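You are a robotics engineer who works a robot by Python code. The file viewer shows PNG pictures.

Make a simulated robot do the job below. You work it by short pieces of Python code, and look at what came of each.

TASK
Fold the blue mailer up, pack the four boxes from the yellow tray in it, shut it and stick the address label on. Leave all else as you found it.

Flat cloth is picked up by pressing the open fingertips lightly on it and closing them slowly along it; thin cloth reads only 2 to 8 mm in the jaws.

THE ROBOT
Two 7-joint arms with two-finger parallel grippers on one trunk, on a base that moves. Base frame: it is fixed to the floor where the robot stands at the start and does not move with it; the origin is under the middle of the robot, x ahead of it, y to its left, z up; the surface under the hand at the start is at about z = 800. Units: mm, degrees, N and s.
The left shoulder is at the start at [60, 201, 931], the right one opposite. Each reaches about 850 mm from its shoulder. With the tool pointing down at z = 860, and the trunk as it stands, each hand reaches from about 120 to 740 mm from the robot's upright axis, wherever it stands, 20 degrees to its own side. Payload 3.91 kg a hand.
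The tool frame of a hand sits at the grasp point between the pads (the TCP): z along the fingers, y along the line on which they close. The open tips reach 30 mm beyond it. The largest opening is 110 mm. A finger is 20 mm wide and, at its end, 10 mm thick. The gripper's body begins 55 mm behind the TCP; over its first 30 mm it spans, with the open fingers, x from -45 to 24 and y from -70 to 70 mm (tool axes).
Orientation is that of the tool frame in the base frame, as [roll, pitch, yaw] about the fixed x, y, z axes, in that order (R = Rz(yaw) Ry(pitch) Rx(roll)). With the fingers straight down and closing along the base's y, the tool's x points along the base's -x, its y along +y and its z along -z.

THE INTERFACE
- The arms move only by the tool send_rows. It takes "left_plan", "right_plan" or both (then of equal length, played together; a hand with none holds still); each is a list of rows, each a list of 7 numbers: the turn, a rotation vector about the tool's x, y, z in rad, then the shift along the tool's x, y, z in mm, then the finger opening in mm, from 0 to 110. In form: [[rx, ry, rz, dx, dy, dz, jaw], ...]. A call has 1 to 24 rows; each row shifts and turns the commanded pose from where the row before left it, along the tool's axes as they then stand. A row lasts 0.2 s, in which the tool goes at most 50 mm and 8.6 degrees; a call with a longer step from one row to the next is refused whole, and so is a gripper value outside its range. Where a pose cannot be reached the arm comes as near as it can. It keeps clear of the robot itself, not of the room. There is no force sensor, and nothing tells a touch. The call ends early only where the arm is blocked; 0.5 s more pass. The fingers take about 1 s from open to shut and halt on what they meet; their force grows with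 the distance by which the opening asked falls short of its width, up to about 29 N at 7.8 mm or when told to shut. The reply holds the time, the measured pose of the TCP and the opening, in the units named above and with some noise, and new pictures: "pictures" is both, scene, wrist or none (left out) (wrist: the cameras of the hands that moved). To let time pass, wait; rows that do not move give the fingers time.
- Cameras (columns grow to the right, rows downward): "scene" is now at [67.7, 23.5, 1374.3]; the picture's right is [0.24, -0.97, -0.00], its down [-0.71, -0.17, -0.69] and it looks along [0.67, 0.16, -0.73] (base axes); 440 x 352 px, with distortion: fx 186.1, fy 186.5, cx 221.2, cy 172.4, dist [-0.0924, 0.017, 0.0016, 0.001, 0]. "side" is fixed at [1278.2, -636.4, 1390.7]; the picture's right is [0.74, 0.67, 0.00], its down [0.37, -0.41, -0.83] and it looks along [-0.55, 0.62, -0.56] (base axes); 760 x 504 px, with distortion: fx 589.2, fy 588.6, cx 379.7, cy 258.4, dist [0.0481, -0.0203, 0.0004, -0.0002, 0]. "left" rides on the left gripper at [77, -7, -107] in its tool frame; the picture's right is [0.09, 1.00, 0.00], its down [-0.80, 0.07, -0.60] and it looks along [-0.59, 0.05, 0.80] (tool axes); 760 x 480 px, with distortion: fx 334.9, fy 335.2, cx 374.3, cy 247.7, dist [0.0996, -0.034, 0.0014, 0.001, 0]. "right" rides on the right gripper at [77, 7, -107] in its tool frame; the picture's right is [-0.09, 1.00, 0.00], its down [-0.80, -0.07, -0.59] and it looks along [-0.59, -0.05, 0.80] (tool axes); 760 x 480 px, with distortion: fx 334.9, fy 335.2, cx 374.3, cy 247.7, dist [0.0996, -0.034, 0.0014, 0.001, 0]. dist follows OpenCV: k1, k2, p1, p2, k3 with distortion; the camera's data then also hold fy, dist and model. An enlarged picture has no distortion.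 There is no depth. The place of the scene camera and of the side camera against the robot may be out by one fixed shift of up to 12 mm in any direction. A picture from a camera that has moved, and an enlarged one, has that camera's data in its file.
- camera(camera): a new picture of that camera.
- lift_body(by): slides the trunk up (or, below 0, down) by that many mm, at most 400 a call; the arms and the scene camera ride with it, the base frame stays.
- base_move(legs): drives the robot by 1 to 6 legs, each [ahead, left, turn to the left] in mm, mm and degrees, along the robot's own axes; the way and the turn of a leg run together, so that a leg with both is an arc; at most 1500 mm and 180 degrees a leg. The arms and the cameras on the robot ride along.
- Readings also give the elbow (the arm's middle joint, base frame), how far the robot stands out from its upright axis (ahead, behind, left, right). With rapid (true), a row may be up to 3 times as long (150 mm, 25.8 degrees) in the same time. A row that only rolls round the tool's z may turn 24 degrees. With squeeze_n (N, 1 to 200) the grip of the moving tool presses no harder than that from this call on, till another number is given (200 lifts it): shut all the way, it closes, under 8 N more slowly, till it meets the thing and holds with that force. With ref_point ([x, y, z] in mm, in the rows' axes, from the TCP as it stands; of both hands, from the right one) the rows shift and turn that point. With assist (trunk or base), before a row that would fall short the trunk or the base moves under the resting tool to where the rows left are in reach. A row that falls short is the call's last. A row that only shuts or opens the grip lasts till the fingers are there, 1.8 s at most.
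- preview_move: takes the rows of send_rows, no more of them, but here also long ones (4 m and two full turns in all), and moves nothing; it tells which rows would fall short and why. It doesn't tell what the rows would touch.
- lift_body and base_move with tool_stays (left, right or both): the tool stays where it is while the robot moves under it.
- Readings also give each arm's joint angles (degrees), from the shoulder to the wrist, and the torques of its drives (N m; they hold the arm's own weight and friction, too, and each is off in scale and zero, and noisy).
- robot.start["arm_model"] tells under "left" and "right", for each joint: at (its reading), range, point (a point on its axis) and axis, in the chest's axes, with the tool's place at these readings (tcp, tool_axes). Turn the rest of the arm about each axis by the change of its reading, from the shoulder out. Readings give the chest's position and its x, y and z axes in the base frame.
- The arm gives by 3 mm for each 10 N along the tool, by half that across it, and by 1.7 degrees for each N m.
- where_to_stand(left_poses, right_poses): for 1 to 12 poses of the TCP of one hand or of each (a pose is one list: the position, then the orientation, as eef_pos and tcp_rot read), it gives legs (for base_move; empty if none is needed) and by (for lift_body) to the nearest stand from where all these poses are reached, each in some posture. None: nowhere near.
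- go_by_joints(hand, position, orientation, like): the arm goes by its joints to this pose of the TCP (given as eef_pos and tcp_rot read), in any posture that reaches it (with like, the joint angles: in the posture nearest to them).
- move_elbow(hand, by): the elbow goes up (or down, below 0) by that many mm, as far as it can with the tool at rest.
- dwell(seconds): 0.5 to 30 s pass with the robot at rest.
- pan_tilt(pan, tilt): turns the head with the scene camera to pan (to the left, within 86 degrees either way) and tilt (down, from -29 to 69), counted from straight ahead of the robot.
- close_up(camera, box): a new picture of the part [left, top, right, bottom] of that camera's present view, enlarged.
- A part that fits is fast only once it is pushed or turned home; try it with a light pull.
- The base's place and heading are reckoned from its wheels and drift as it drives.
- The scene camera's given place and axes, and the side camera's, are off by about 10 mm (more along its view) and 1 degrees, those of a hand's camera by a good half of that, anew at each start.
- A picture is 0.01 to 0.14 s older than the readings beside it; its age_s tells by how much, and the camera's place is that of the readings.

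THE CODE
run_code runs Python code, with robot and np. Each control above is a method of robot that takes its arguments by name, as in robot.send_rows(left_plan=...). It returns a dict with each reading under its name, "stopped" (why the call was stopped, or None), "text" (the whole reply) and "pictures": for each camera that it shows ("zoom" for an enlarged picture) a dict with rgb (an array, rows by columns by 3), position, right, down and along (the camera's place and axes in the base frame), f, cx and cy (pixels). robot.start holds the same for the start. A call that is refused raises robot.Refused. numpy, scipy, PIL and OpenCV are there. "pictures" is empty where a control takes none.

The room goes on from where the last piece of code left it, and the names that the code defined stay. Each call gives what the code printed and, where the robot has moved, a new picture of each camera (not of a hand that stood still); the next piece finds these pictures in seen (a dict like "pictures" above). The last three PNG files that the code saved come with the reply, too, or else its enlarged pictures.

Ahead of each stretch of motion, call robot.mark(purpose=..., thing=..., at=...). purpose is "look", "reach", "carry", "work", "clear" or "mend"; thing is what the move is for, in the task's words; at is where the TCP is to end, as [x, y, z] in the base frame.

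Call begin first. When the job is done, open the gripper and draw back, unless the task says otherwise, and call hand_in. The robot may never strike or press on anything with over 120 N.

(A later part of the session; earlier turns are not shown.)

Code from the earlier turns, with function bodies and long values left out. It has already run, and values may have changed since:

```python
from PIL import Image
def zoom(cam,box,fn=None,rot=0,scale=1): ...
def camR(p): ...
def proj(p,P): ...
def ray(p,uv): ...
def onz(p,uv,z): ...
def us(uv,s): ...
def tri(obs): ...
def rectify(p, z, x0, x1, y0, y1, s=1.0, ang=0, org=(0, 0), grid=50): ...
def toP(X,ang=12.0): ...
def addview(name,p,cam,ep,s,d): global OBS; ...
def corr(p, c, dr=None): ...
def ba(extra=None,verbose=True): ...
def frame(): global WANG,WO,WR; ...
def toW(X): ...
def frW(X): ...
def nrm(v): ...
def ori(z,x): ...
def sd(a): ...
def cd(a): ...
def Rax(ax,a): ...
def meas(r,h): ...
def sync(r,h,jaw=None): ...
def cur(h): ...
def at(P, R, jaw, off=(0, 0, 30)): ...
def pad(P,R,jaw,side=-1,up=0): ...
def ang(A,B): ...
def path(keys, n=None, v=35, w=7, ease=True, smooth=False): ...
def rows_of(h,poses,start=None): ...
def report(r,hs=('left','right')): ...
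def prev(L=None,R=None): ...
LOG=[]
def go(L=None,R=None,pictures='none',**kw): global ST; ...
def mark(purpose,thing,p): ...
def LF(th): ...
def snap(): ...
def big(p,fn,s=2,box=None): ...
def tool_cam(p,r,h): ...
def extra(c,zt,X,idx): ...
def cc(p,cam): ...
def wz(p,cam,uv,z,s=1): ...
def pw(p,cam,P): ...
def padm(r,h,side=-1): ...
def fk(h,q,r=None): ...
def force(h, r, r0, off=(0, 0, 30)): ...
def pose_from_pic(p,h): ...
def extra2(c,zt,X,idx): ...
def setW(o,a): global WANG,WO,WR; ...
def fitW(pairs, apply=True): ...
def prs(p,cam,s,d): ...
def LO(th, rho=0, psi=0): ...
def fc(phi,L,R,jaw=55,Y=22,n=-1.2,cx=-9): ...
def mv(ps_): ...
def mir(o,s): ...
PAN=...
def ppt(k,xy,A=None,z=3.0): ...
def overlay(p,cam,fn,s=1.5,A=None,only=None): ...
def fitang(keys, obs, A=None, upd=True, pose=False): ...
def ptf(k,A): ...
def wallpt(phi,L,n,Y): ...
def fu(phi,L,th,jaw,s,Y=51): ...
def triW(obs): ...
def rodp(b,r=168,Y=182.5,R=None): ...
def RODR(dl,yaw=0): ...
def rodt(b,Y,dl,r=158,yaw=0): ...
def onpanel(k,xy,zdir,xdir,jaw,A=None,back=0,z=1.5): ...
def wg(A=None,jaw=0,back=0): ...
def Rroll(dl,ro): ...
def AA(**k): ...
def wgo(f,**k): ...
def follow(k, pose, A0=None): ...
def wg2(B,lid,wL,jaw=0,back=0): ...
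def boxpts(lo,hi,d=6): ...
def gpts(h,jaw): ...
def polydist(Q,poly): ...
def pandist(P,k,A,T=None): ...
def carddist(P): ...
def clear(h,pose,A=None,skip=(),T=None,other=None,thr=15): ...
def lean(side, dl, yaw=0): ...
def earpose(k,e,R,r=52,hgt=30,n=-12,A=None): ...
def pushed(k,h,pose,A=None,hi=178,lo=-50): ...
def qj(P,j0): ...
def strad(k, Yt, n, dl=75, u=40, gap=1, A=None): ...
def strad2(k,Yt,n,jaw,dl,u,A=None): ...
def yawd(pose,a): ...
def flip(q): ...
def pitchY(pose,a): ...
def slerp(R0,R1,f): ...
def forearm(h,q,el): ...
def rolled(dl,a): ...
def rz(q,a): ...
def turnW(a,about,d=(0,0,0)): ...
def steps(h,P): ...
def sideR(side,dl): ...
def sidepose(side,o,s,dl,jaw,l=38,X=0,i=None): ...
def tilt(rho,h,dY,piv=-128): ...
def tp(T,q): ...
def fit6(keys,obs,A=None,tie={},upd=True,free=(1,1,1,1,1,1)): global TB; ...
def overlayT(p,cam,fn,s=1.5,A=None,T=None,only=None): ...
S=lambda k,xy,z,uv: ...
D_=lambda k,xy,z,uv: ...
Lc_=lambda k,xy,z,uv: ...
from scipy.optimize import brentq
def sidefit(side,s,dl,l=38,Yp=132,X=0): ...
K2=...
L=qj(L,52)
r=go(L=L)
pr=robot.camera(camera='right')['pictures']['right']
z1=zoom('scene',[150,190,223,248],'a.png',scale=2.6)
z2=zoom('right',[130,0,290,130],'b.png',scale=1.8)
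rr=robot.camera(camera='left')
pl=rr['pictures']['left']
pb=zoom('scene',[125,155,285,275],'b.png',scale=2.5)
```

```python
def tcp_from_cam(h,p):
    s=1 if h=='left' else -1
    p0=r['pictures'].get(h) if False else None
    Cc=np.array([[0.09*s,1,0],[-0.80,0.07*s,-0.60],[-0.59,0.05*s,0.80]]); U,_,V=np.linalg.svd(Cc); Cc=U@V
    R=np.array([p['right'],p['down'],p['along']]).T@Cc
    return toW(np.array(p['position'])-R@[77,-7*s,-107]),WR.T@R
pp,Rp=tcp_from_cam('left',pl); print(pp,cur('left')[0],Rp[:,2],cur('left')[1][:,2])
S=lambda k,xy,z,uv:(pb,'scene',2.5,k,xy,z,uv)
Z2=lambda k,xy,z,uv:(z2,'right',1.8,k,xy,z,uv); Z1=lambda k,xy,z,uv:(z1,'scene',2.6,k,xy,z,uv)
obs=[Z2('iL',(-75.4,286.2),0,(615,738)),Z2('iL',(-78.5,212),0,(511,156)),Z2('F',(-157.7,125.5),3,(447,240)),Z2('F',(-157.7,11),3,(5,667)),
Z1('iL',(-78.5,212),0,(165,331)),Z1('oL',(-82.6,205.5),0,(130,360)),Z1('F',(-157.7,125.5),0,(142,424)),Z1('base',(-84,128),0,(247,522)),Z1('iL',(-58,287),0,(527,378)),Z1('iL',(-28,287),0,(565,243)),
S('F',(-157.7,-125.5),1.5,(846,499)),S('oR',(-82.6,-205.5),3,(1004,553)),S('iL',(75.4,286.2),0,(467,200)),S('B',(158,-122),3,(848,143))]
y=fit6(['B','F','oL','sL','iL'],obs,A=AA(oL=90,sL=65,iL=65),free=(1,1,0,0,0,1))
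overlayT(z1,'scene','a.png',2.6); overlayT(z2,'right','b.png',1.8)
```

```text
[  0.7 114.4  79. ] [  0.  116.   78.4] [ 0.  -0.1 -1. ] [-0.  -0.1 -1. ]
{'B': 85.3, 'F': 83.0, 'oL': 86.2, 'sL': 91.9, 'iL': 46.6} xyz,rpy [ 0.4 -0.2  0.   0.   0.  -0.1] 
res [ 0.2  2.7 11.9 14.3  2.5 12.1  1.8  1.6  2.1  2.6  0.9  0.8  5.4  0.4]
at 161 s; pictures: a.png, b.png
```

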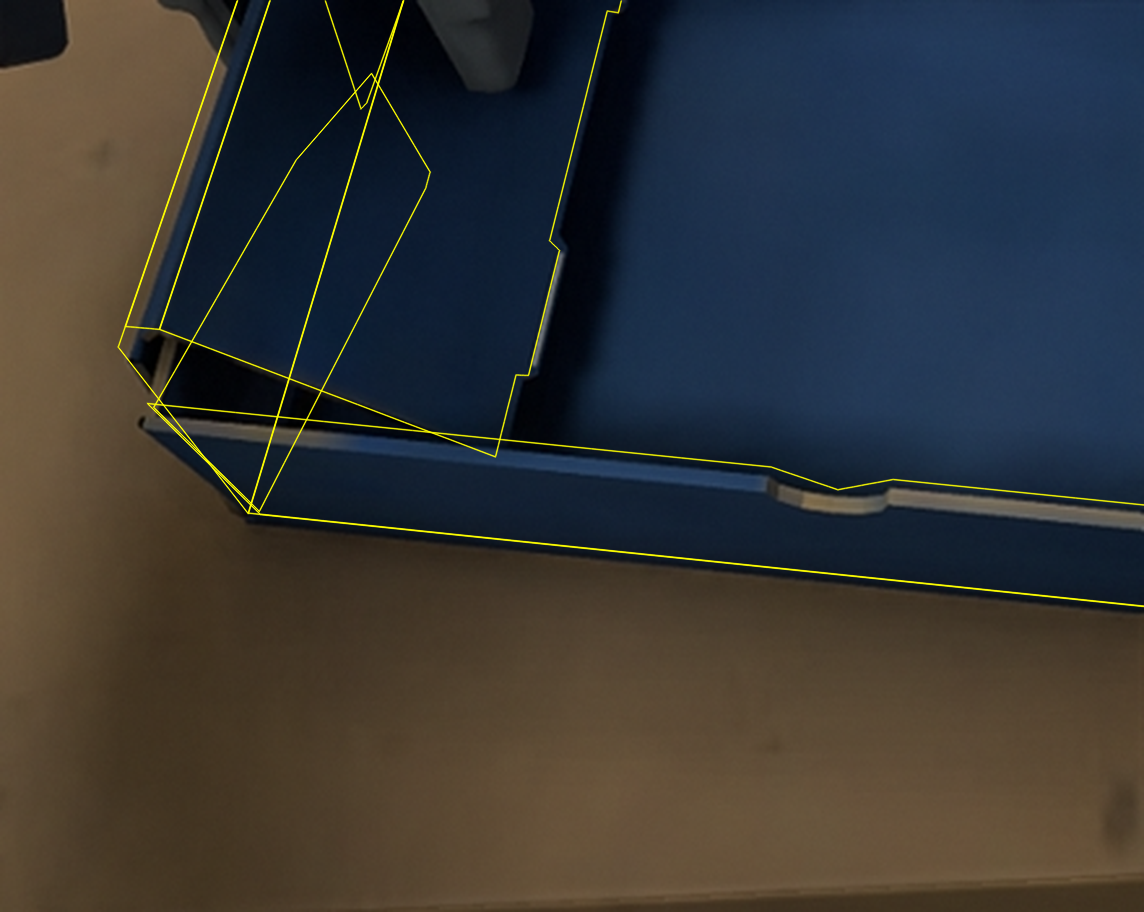

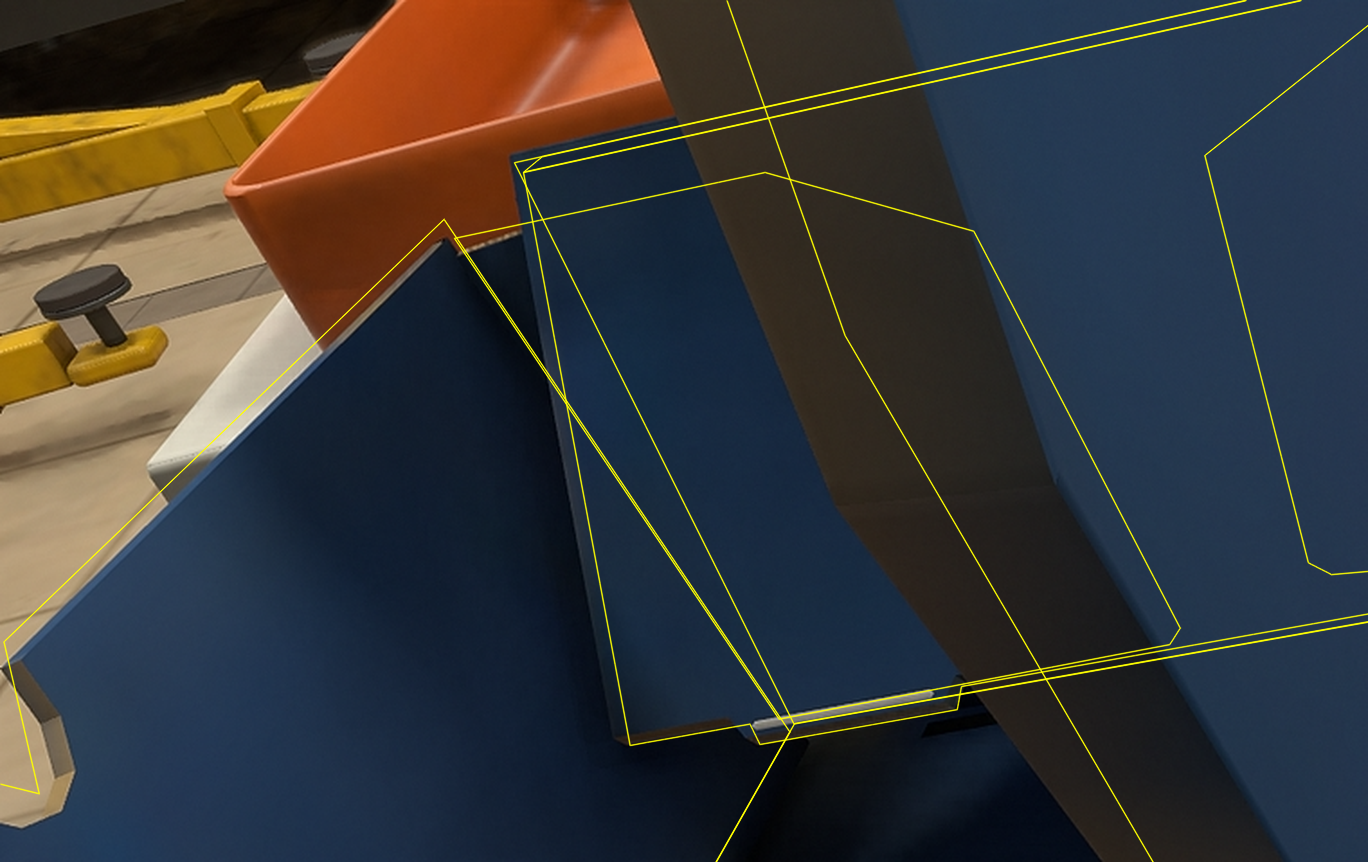

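```python
HZ=1.5
def ptf(k,A):
    par,h,ax,o=PAN[k]
    if par is None: return np.eye(3),np.zeros(3)
    R,t=ptf(par,A); Q=Rax(ax,A[k]); h=np.array([h[0],h[1],HZ])
    return R@Q,R@(h-Q@h)+t
y=fit6(['B','F','oL','sL','iL'],obs,A=AA(oL=90,sL=65,iL=65,eFL=92),free=(1,1,0,0,0,1))
overlayT(z1,'scene','a.png',2.6); overlayT(z2,'right','b.png',1.8); overlayT(pl,'left','c.png',1.5)
pp,Rp=tcp_from_cam('left',pl); print(pp,clear('left',(pp,Rp,39.),thr=10))
```

```text
{'B': 82.7, 'F': 81.3, 'oL': 87.4, 'sL': 66.6, 'iL': 71.0} xyz,rpy [-0.3 -0.4  0.   0.   0.  -0.1] 
res [0.2 2.7 3.7 4.4 2.7 5.  1.6 1.9 1.9 2.4 1.9 1.5 5.3 0. ]
[  0.1 115.1  79. ] [(-0.5, 'f+', 'oL'), (0.5, 'f-', 'iL'), (1.8, 'f+', 'sL'), (3.4, 'f+', 'eBL'), (7.4, 'f+', 'eFL'), (7.8, 'f+', 'iL')]
at 161 s; pictures: a.png, b.png, c.png
```

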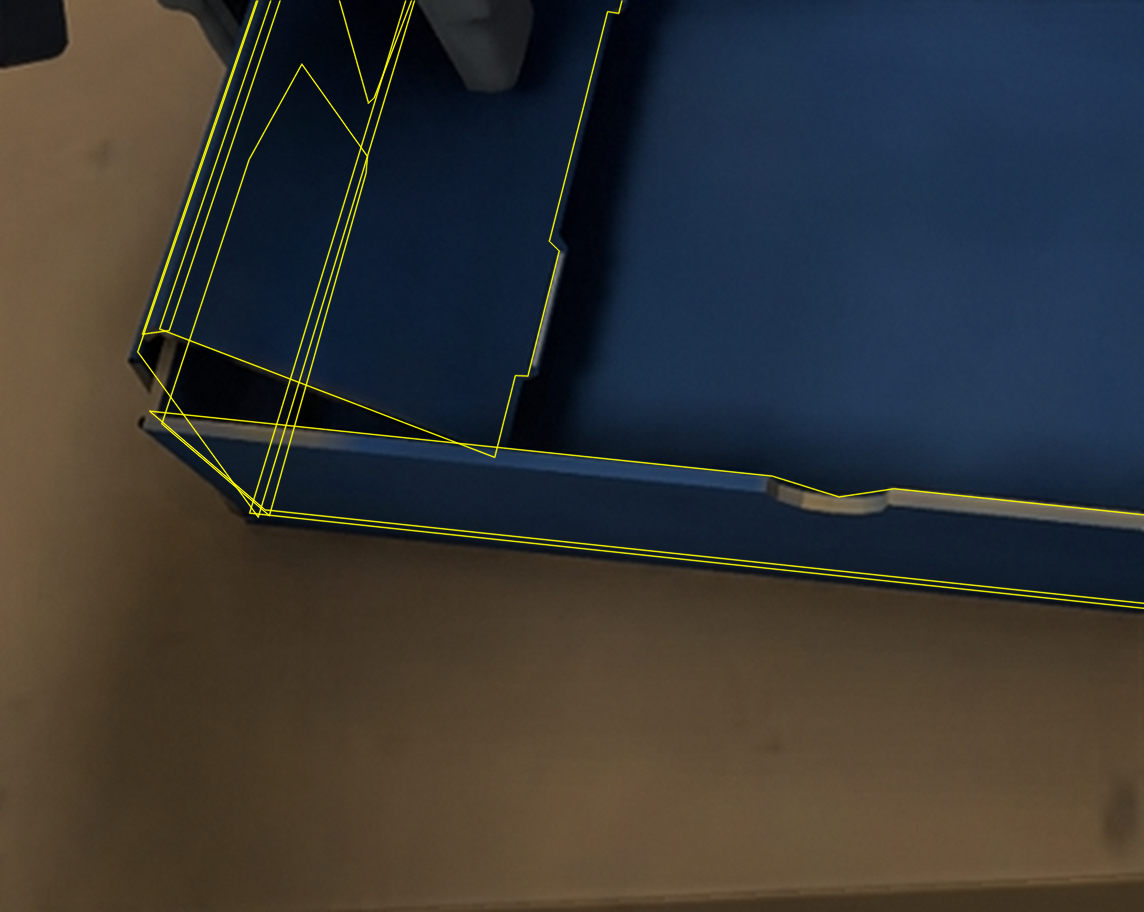

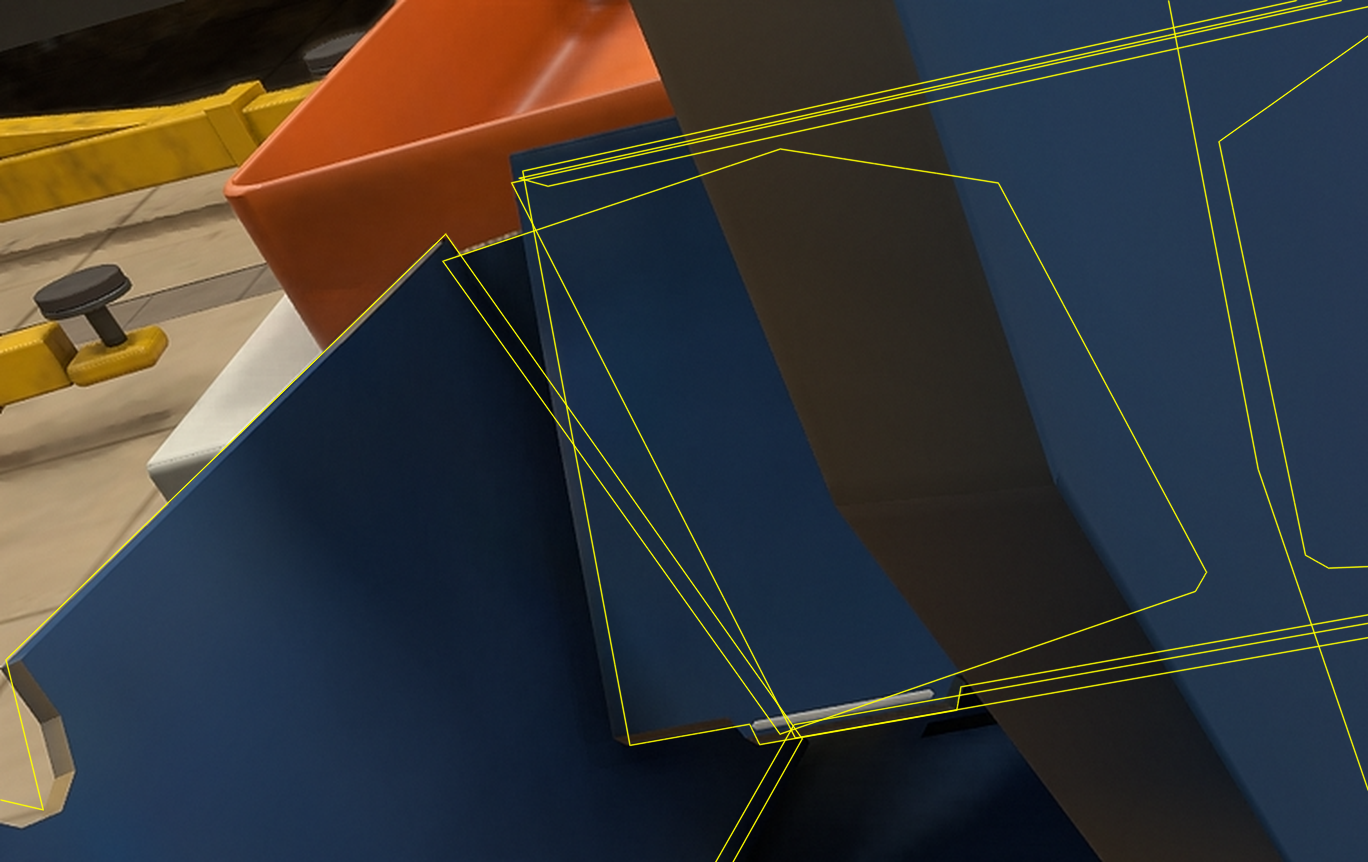

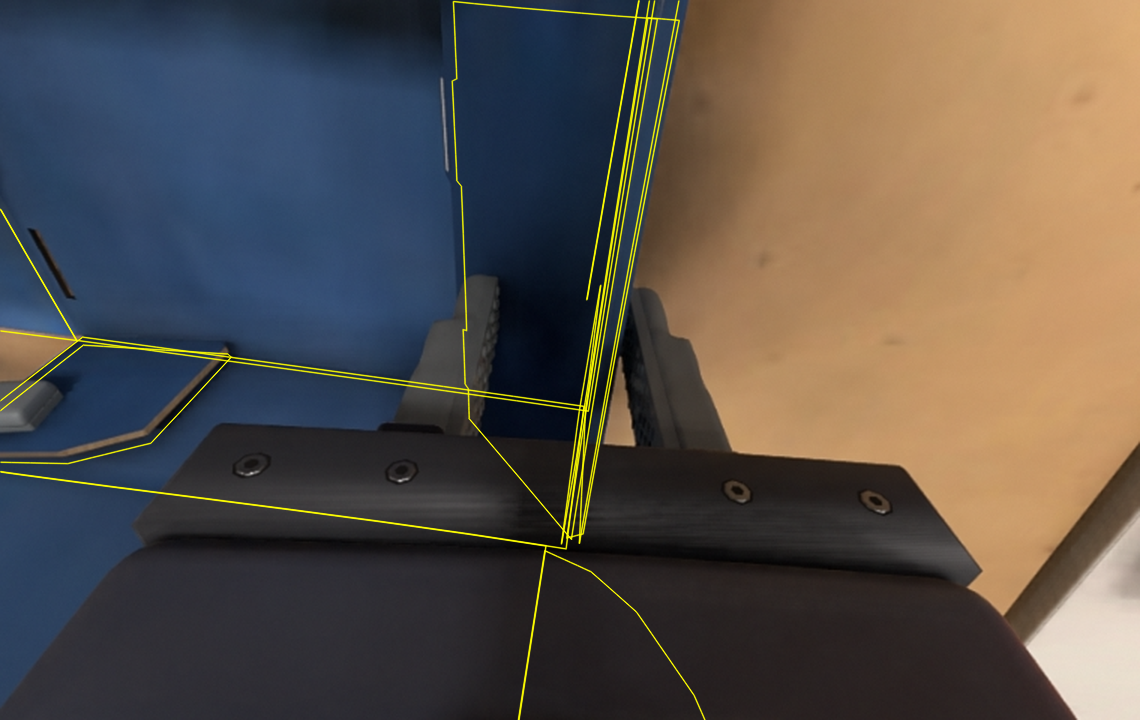

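```python
C1=[sidefit('L',76,4,43,130.5),sidefit('L',84,1.5,48,130),at((0,124.7,24),sideR('L',0),9.5)]
for q in C1: print(np.round(q[0]),round(q[2],1),np.round(q[0]+q[1]@[0,q[2]/2,30]),np.round(q[0]+q[1]@[0,-q[2]/2,30]))
L=path([cur('left')]+C1,n=6,smooth=True,ease=False)
L=qj([(a[0],a[1],b[2]) for a,b in zip(L,L[1:]+[(0,0,5.)])],39); L+=[L[-1]]
print([round(q[2]) for q in L])
mark('work','left side wall of the blue mailer',L[-1][0])
r=go(L=L)
print(r['text'][:200], [k for k in r if k not in LOG[0][2]])
z1=zoom('scene',[150,170,250,250],'a.png',scale=2.6)
z2=zoom('right',[130,0,290,160],'b.png',scale=1.8)
```

```text
[  0. 117.  70.] 31.6 [  0. 130.  39.] [ 0. 99. 41.]
[  0. 120.  59.] 20.8 [  0. 130.  29.] [  0. 109.  29.]
[  0. 125.  54.] 9.5 [  0. 129.  24.] [  0. 120.  24.]
[31, 27, 22, 16, 10, 5, 5]
left tcp [  0.5 120.9  66.6] err [ 0.5 -3.8 12.6] rot err [-1.  -0.5 -0.1] jaw 20.5 q [-22  16  -7 116 -20  55  21] tau [ 0.7  2.1 -2.   1.9 -1.1 -0.3 -0. ]
right tcp [  85.8 -121.6   60.9] err [-0.1  1.6  3.6] rot err [ 0.6 -0.2  0.2] jaw 5.9 q [ 26  38  15 110  55  62  45] tau [ -2.  -10.6   1.3  -1.6  -0.6  -0.1   0.2]
t 163.0 chest z 931.2 stopped None
time: 163.0
left_eef_pos: [344.3, 480.4, 866.5]
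left_tcp_rot: [-179.0, 0.5, -174.2]
left_gripper_width: 20.5
left_joint angles: [-21.6, 15.7, -7.3, 116.0, -20.4, 54.7, 20.9]
left_joint torques: [0.72, ['pictures']
at 164 s; pictures: scene, left, side, a.png, b.png
```

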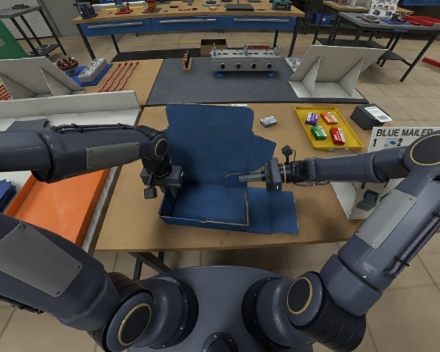

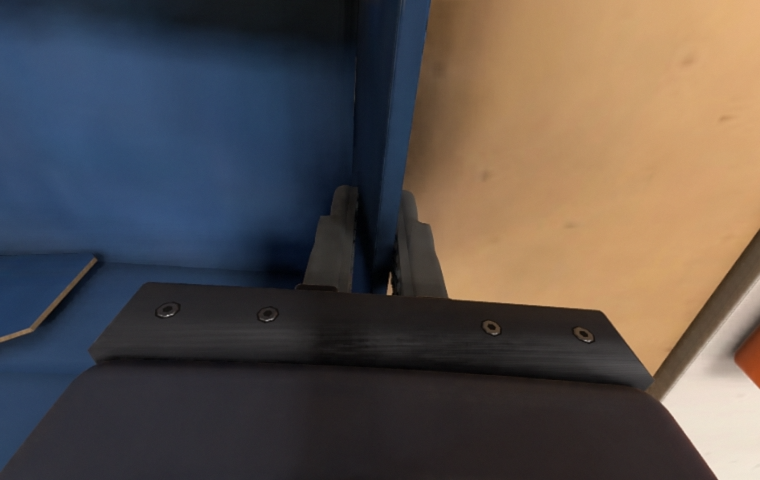

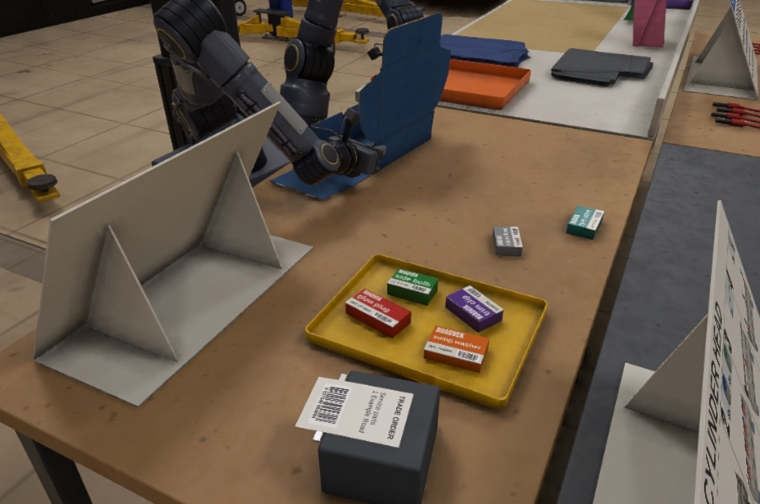

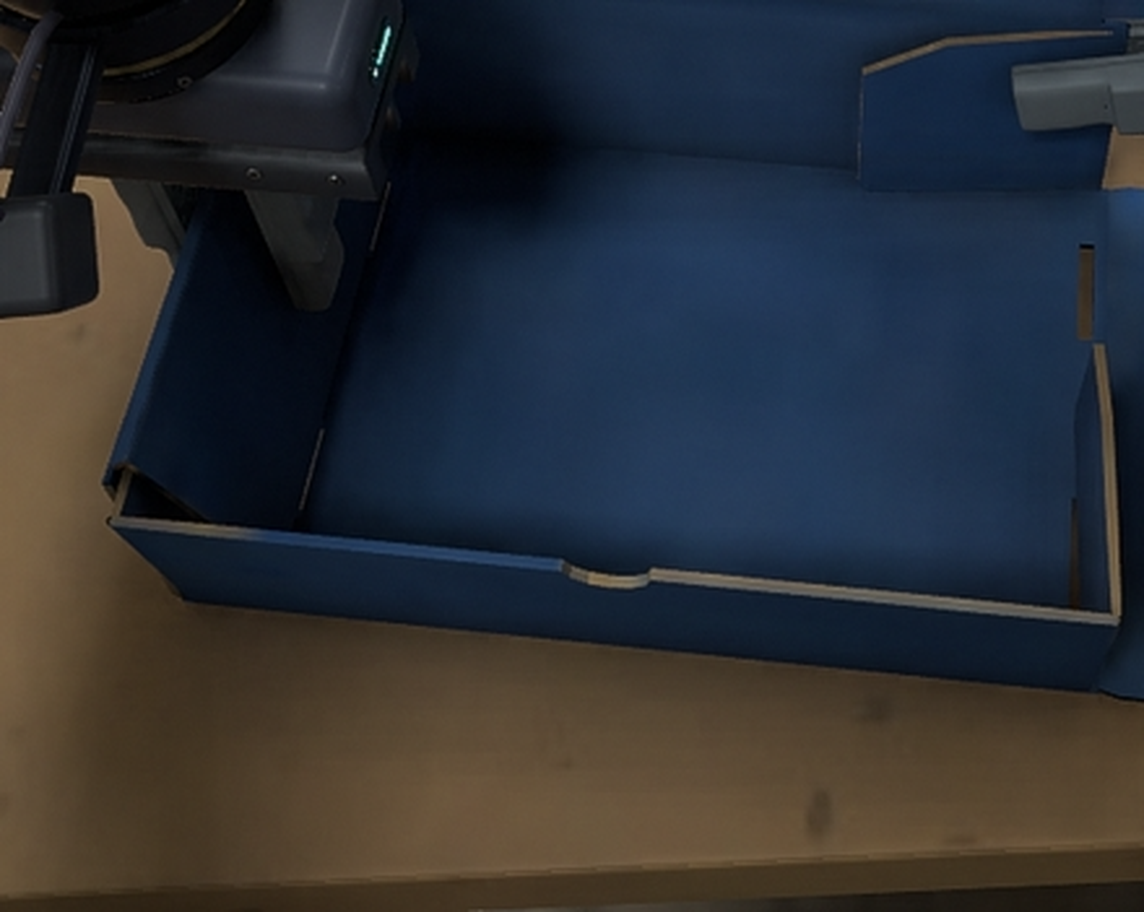

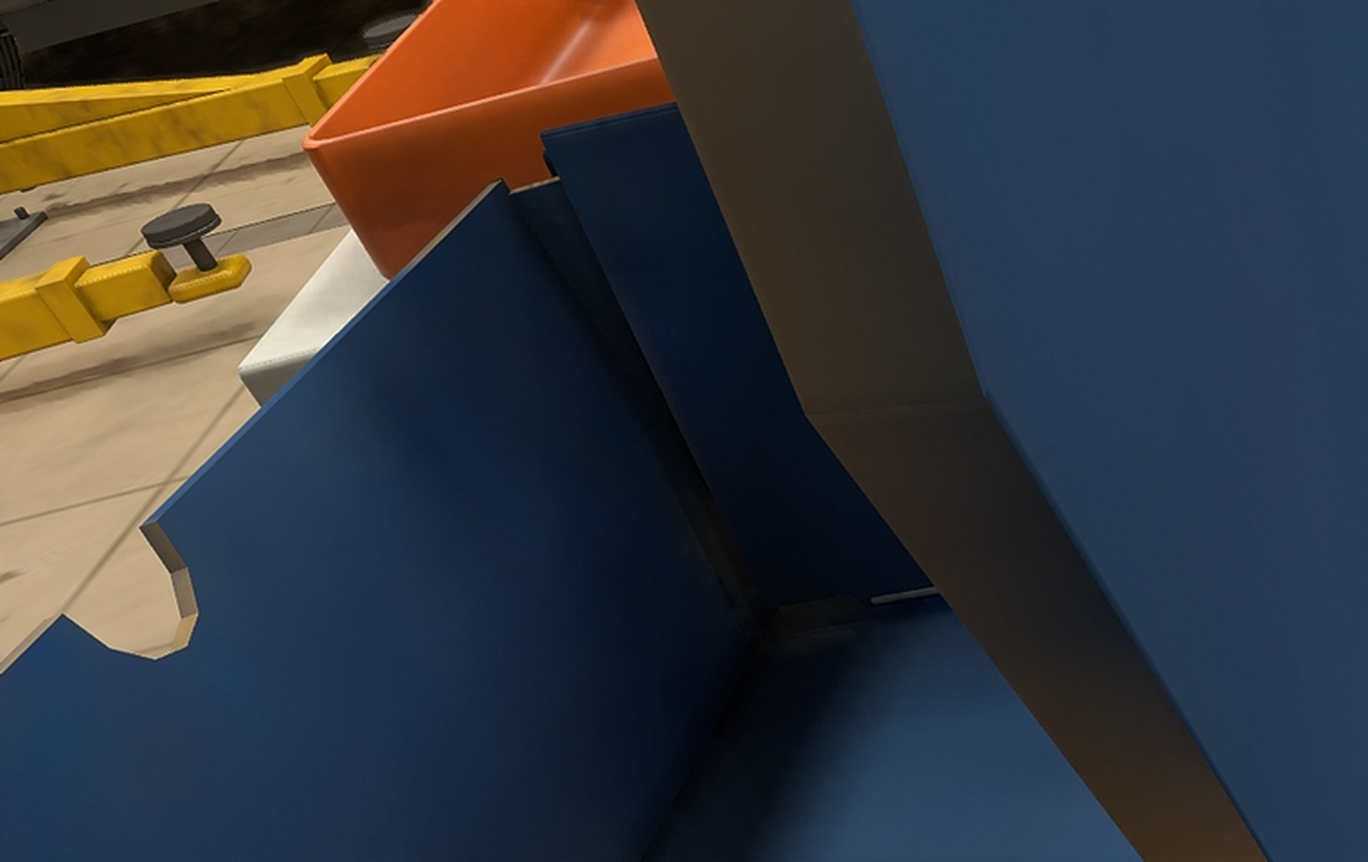

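```python
pl=robot.camera(camera='left')['pictures']['left']; pp,Rp=tcp_from_cam('left',pl); print(pp,cur('left')[0])
z2=zoom('right',[170,60,290,150],scale=1.8)
def bright(p,fn,s,g=0.5):
    im=(255*(p['rgb']/255.)**g).astype(np.uint8); Image.fromarray(im).resize((int(im.shape[1]*s),int(im.shape[0]*s)),Image.LANCZOS).save(fn)
bright(z2,'a.png',1.8,0.45)
z3=zoom('left',[290,0,450,300],scale=1.8); bright(z3,'b.png',1.8,0.5)
z1=zoom('scene',[150,175,223,233],scale=2.6); bright(z1,'c.png',2.6,0.5)
```

```text
[  1.7 123.8  57.4] [ -0.  124.7  54. ]
at 165 s; pictures: a.png, b.png, c.png
```

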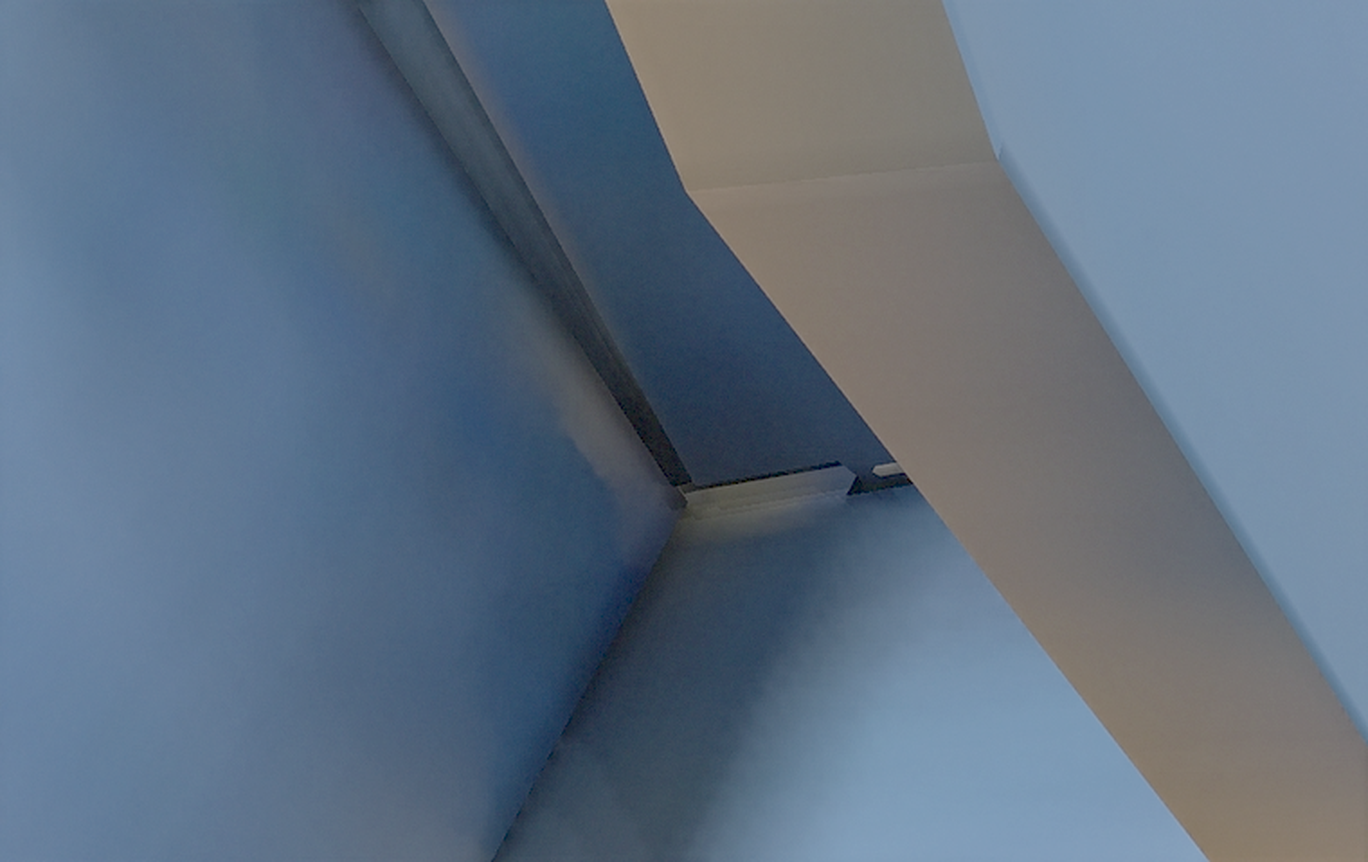

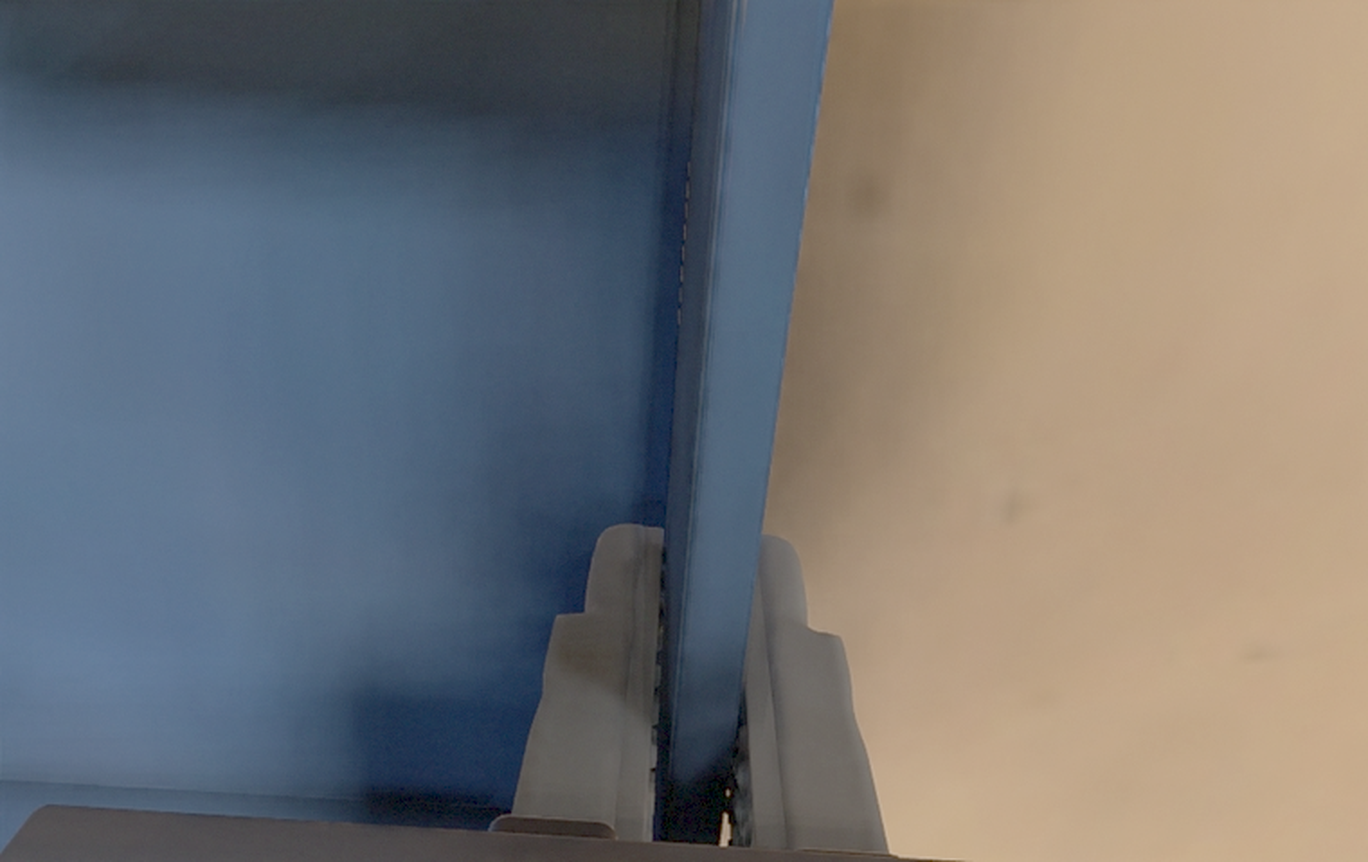

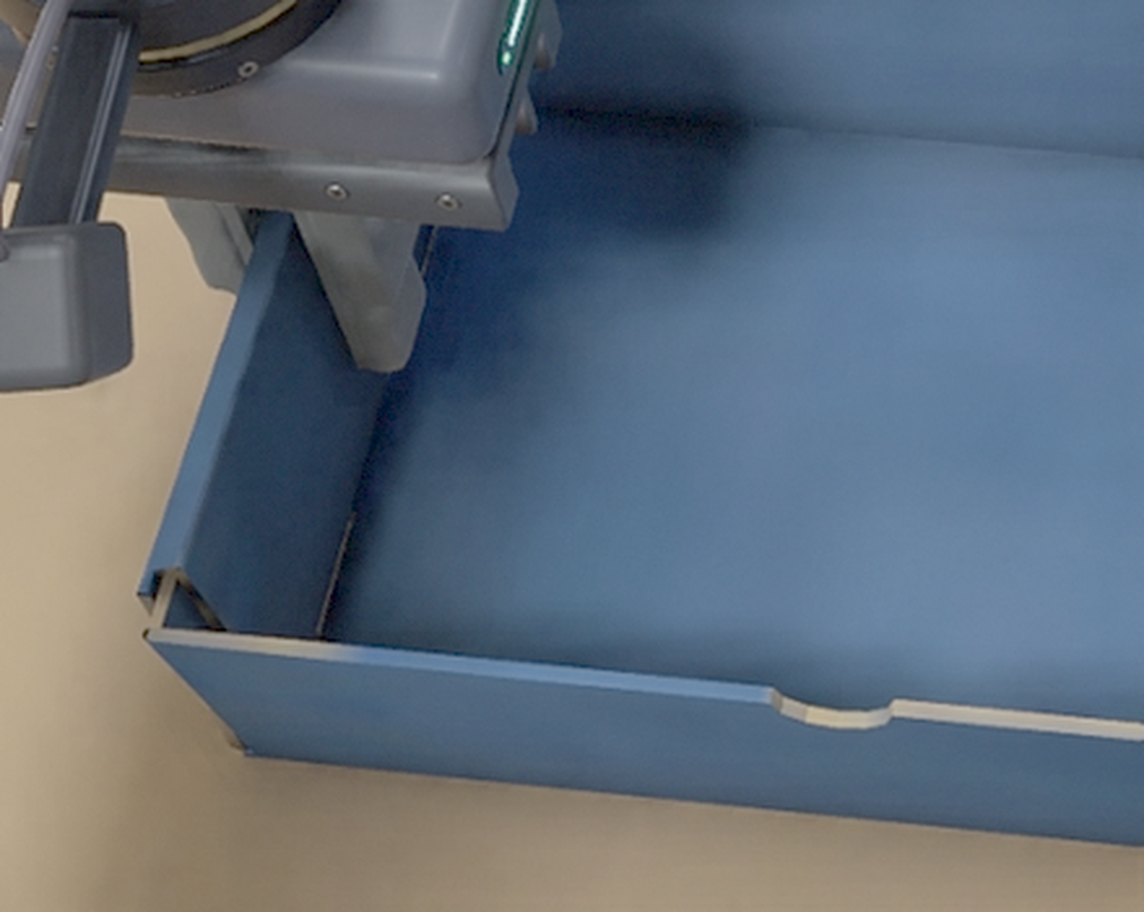

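```python
z2=zoom('right',[205,85,269,128],scale=1.8)
Z2=lambda k,xy,z,uv:(z2,'right',1.8,k,xy,z,uv)
bright(z2,'a.png',1.8,0.42)
z4=zoom('right',[175,0,255,53],scale=1.8); bright(z4,'b.png',1.8,0.5)
z1=zoom('scene',[150,195,200,235],scale=2.6); bright(z1,'c.png',2.6,0.5)
print(z2['f'],z4['f'],z1['f'])
```

```text
3806.4 3159.0 1581.2
at 165 s; pictures: a.png, b.png, c.png
```

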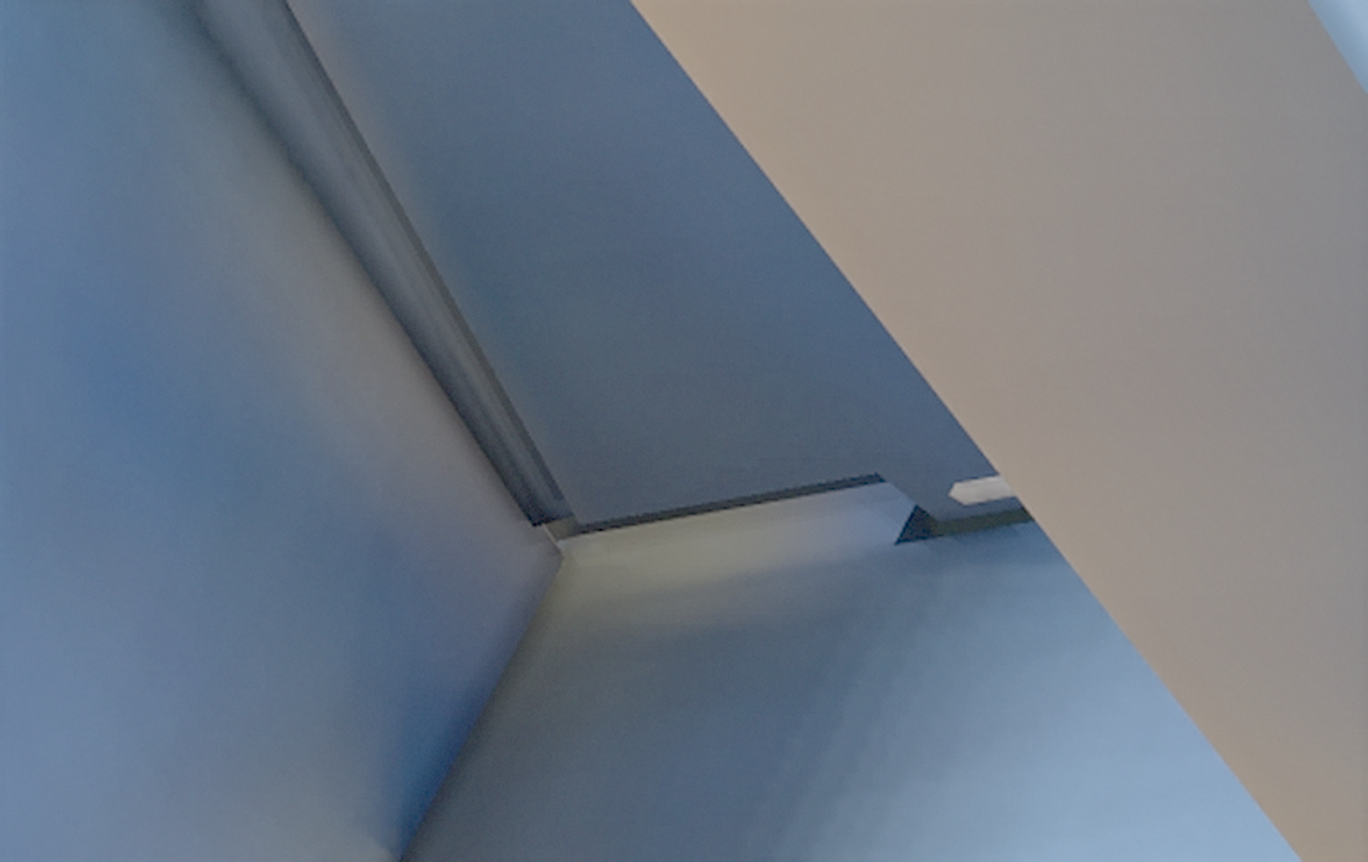

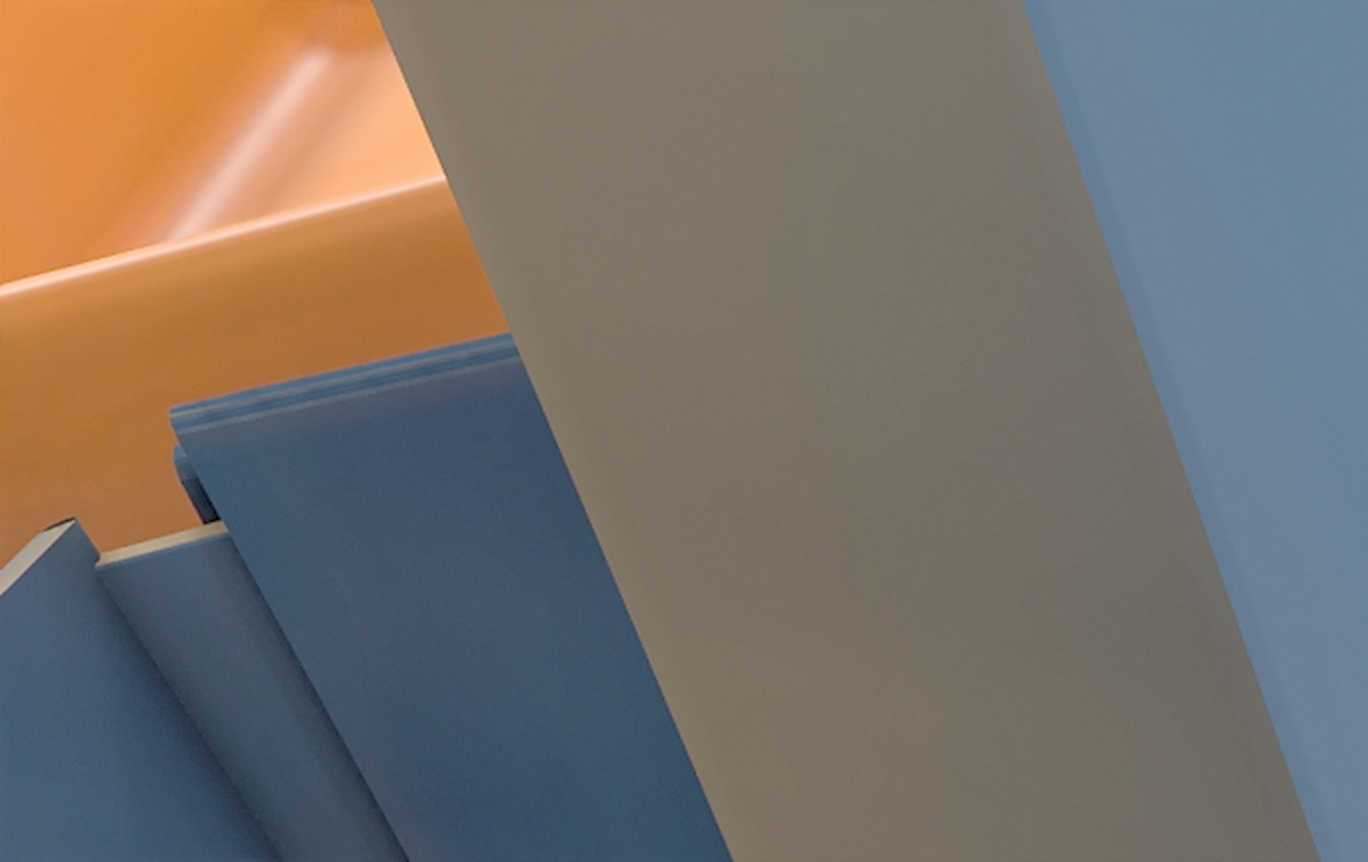

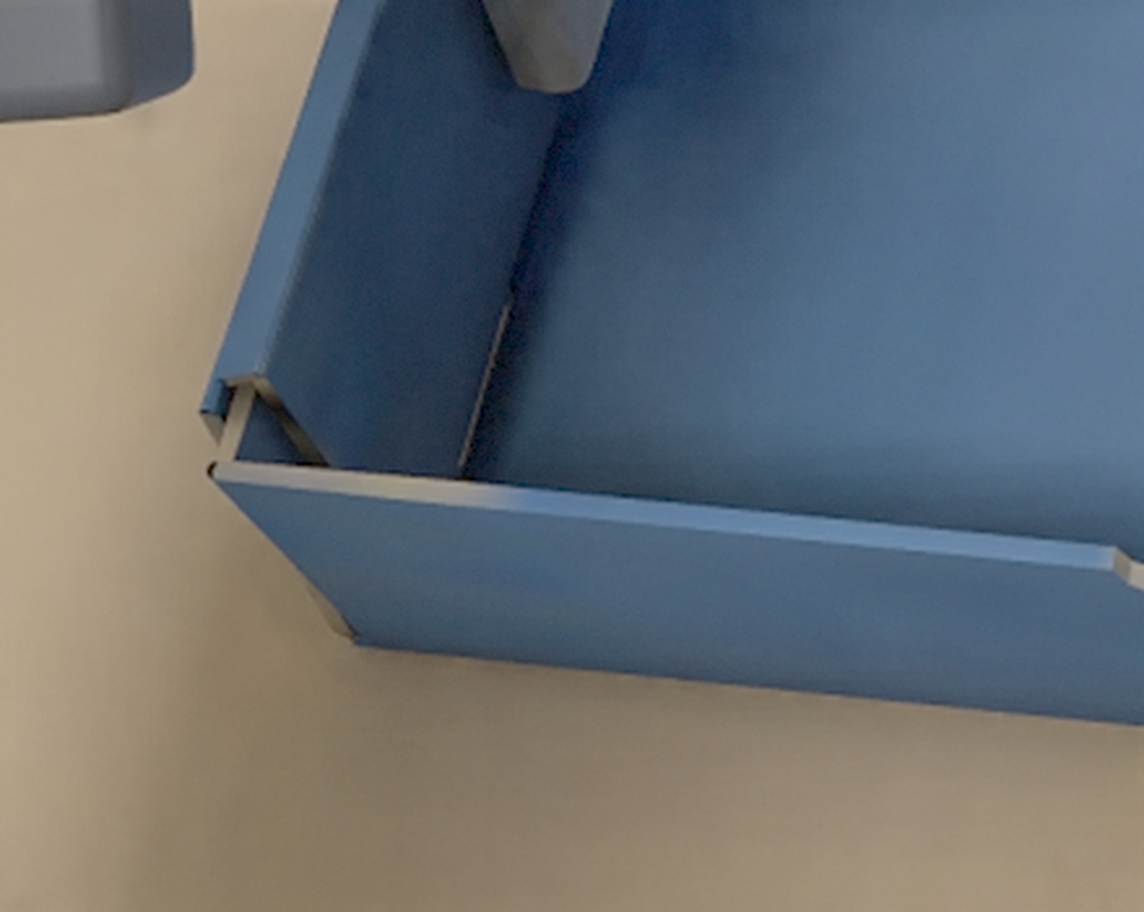

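```python
p,R,j=cur('left')
L=[(p+[0.5,-0.5,0],R,0.),(p+[0.5,-0.5,-4],R,0.),(p+[0.5,-0.5,-8],R,0.),(p+[0.5,-0.5,-11],R,0.),(p+[0.5,-0.5,-11],R,0.)]
mark('work','left side wall of the blue mailer',L[-1][0])
r=go(L=L)
print([l for l in r['text'].split('\n') if not l.startswith(('left','right','chest','head','robot','stands','trunk'))])
z2=zoom('right',[205,85,269,128],scale=1.8); bright(z2,'a.png',1.8,0.42)
z4=zoom('right',[175,0,255,53],scale=1.8); bright(z4,'b.png',1.8,0.5)
```

```text
left tcp [  2.4 125.2  50.3] err [1.9 1.  7.3] rot err [ 0.2 -0.2  0.3] jaw 8.4 q [-21  18  -8 117 -22  52  22] tau [-3.  -1.9  2.1 -0.7  0.8 -0.7 -0.1]
right tcp [  86.2 -121.8   60.9] err [0.3 1.4 3.6] rot err [ 0.6 -0.2  0.5] jaw 5.8 q [ 26  38  15 110  55  62  45] tau [ -3.  -10.2   1.7  -2.2  -0.1  -0.5   0.3]
t 170.9 chest z 930.3 stopped None
['time: 170.9']
at 171 s; pictures: scene, left, side, a.png, b.png
```

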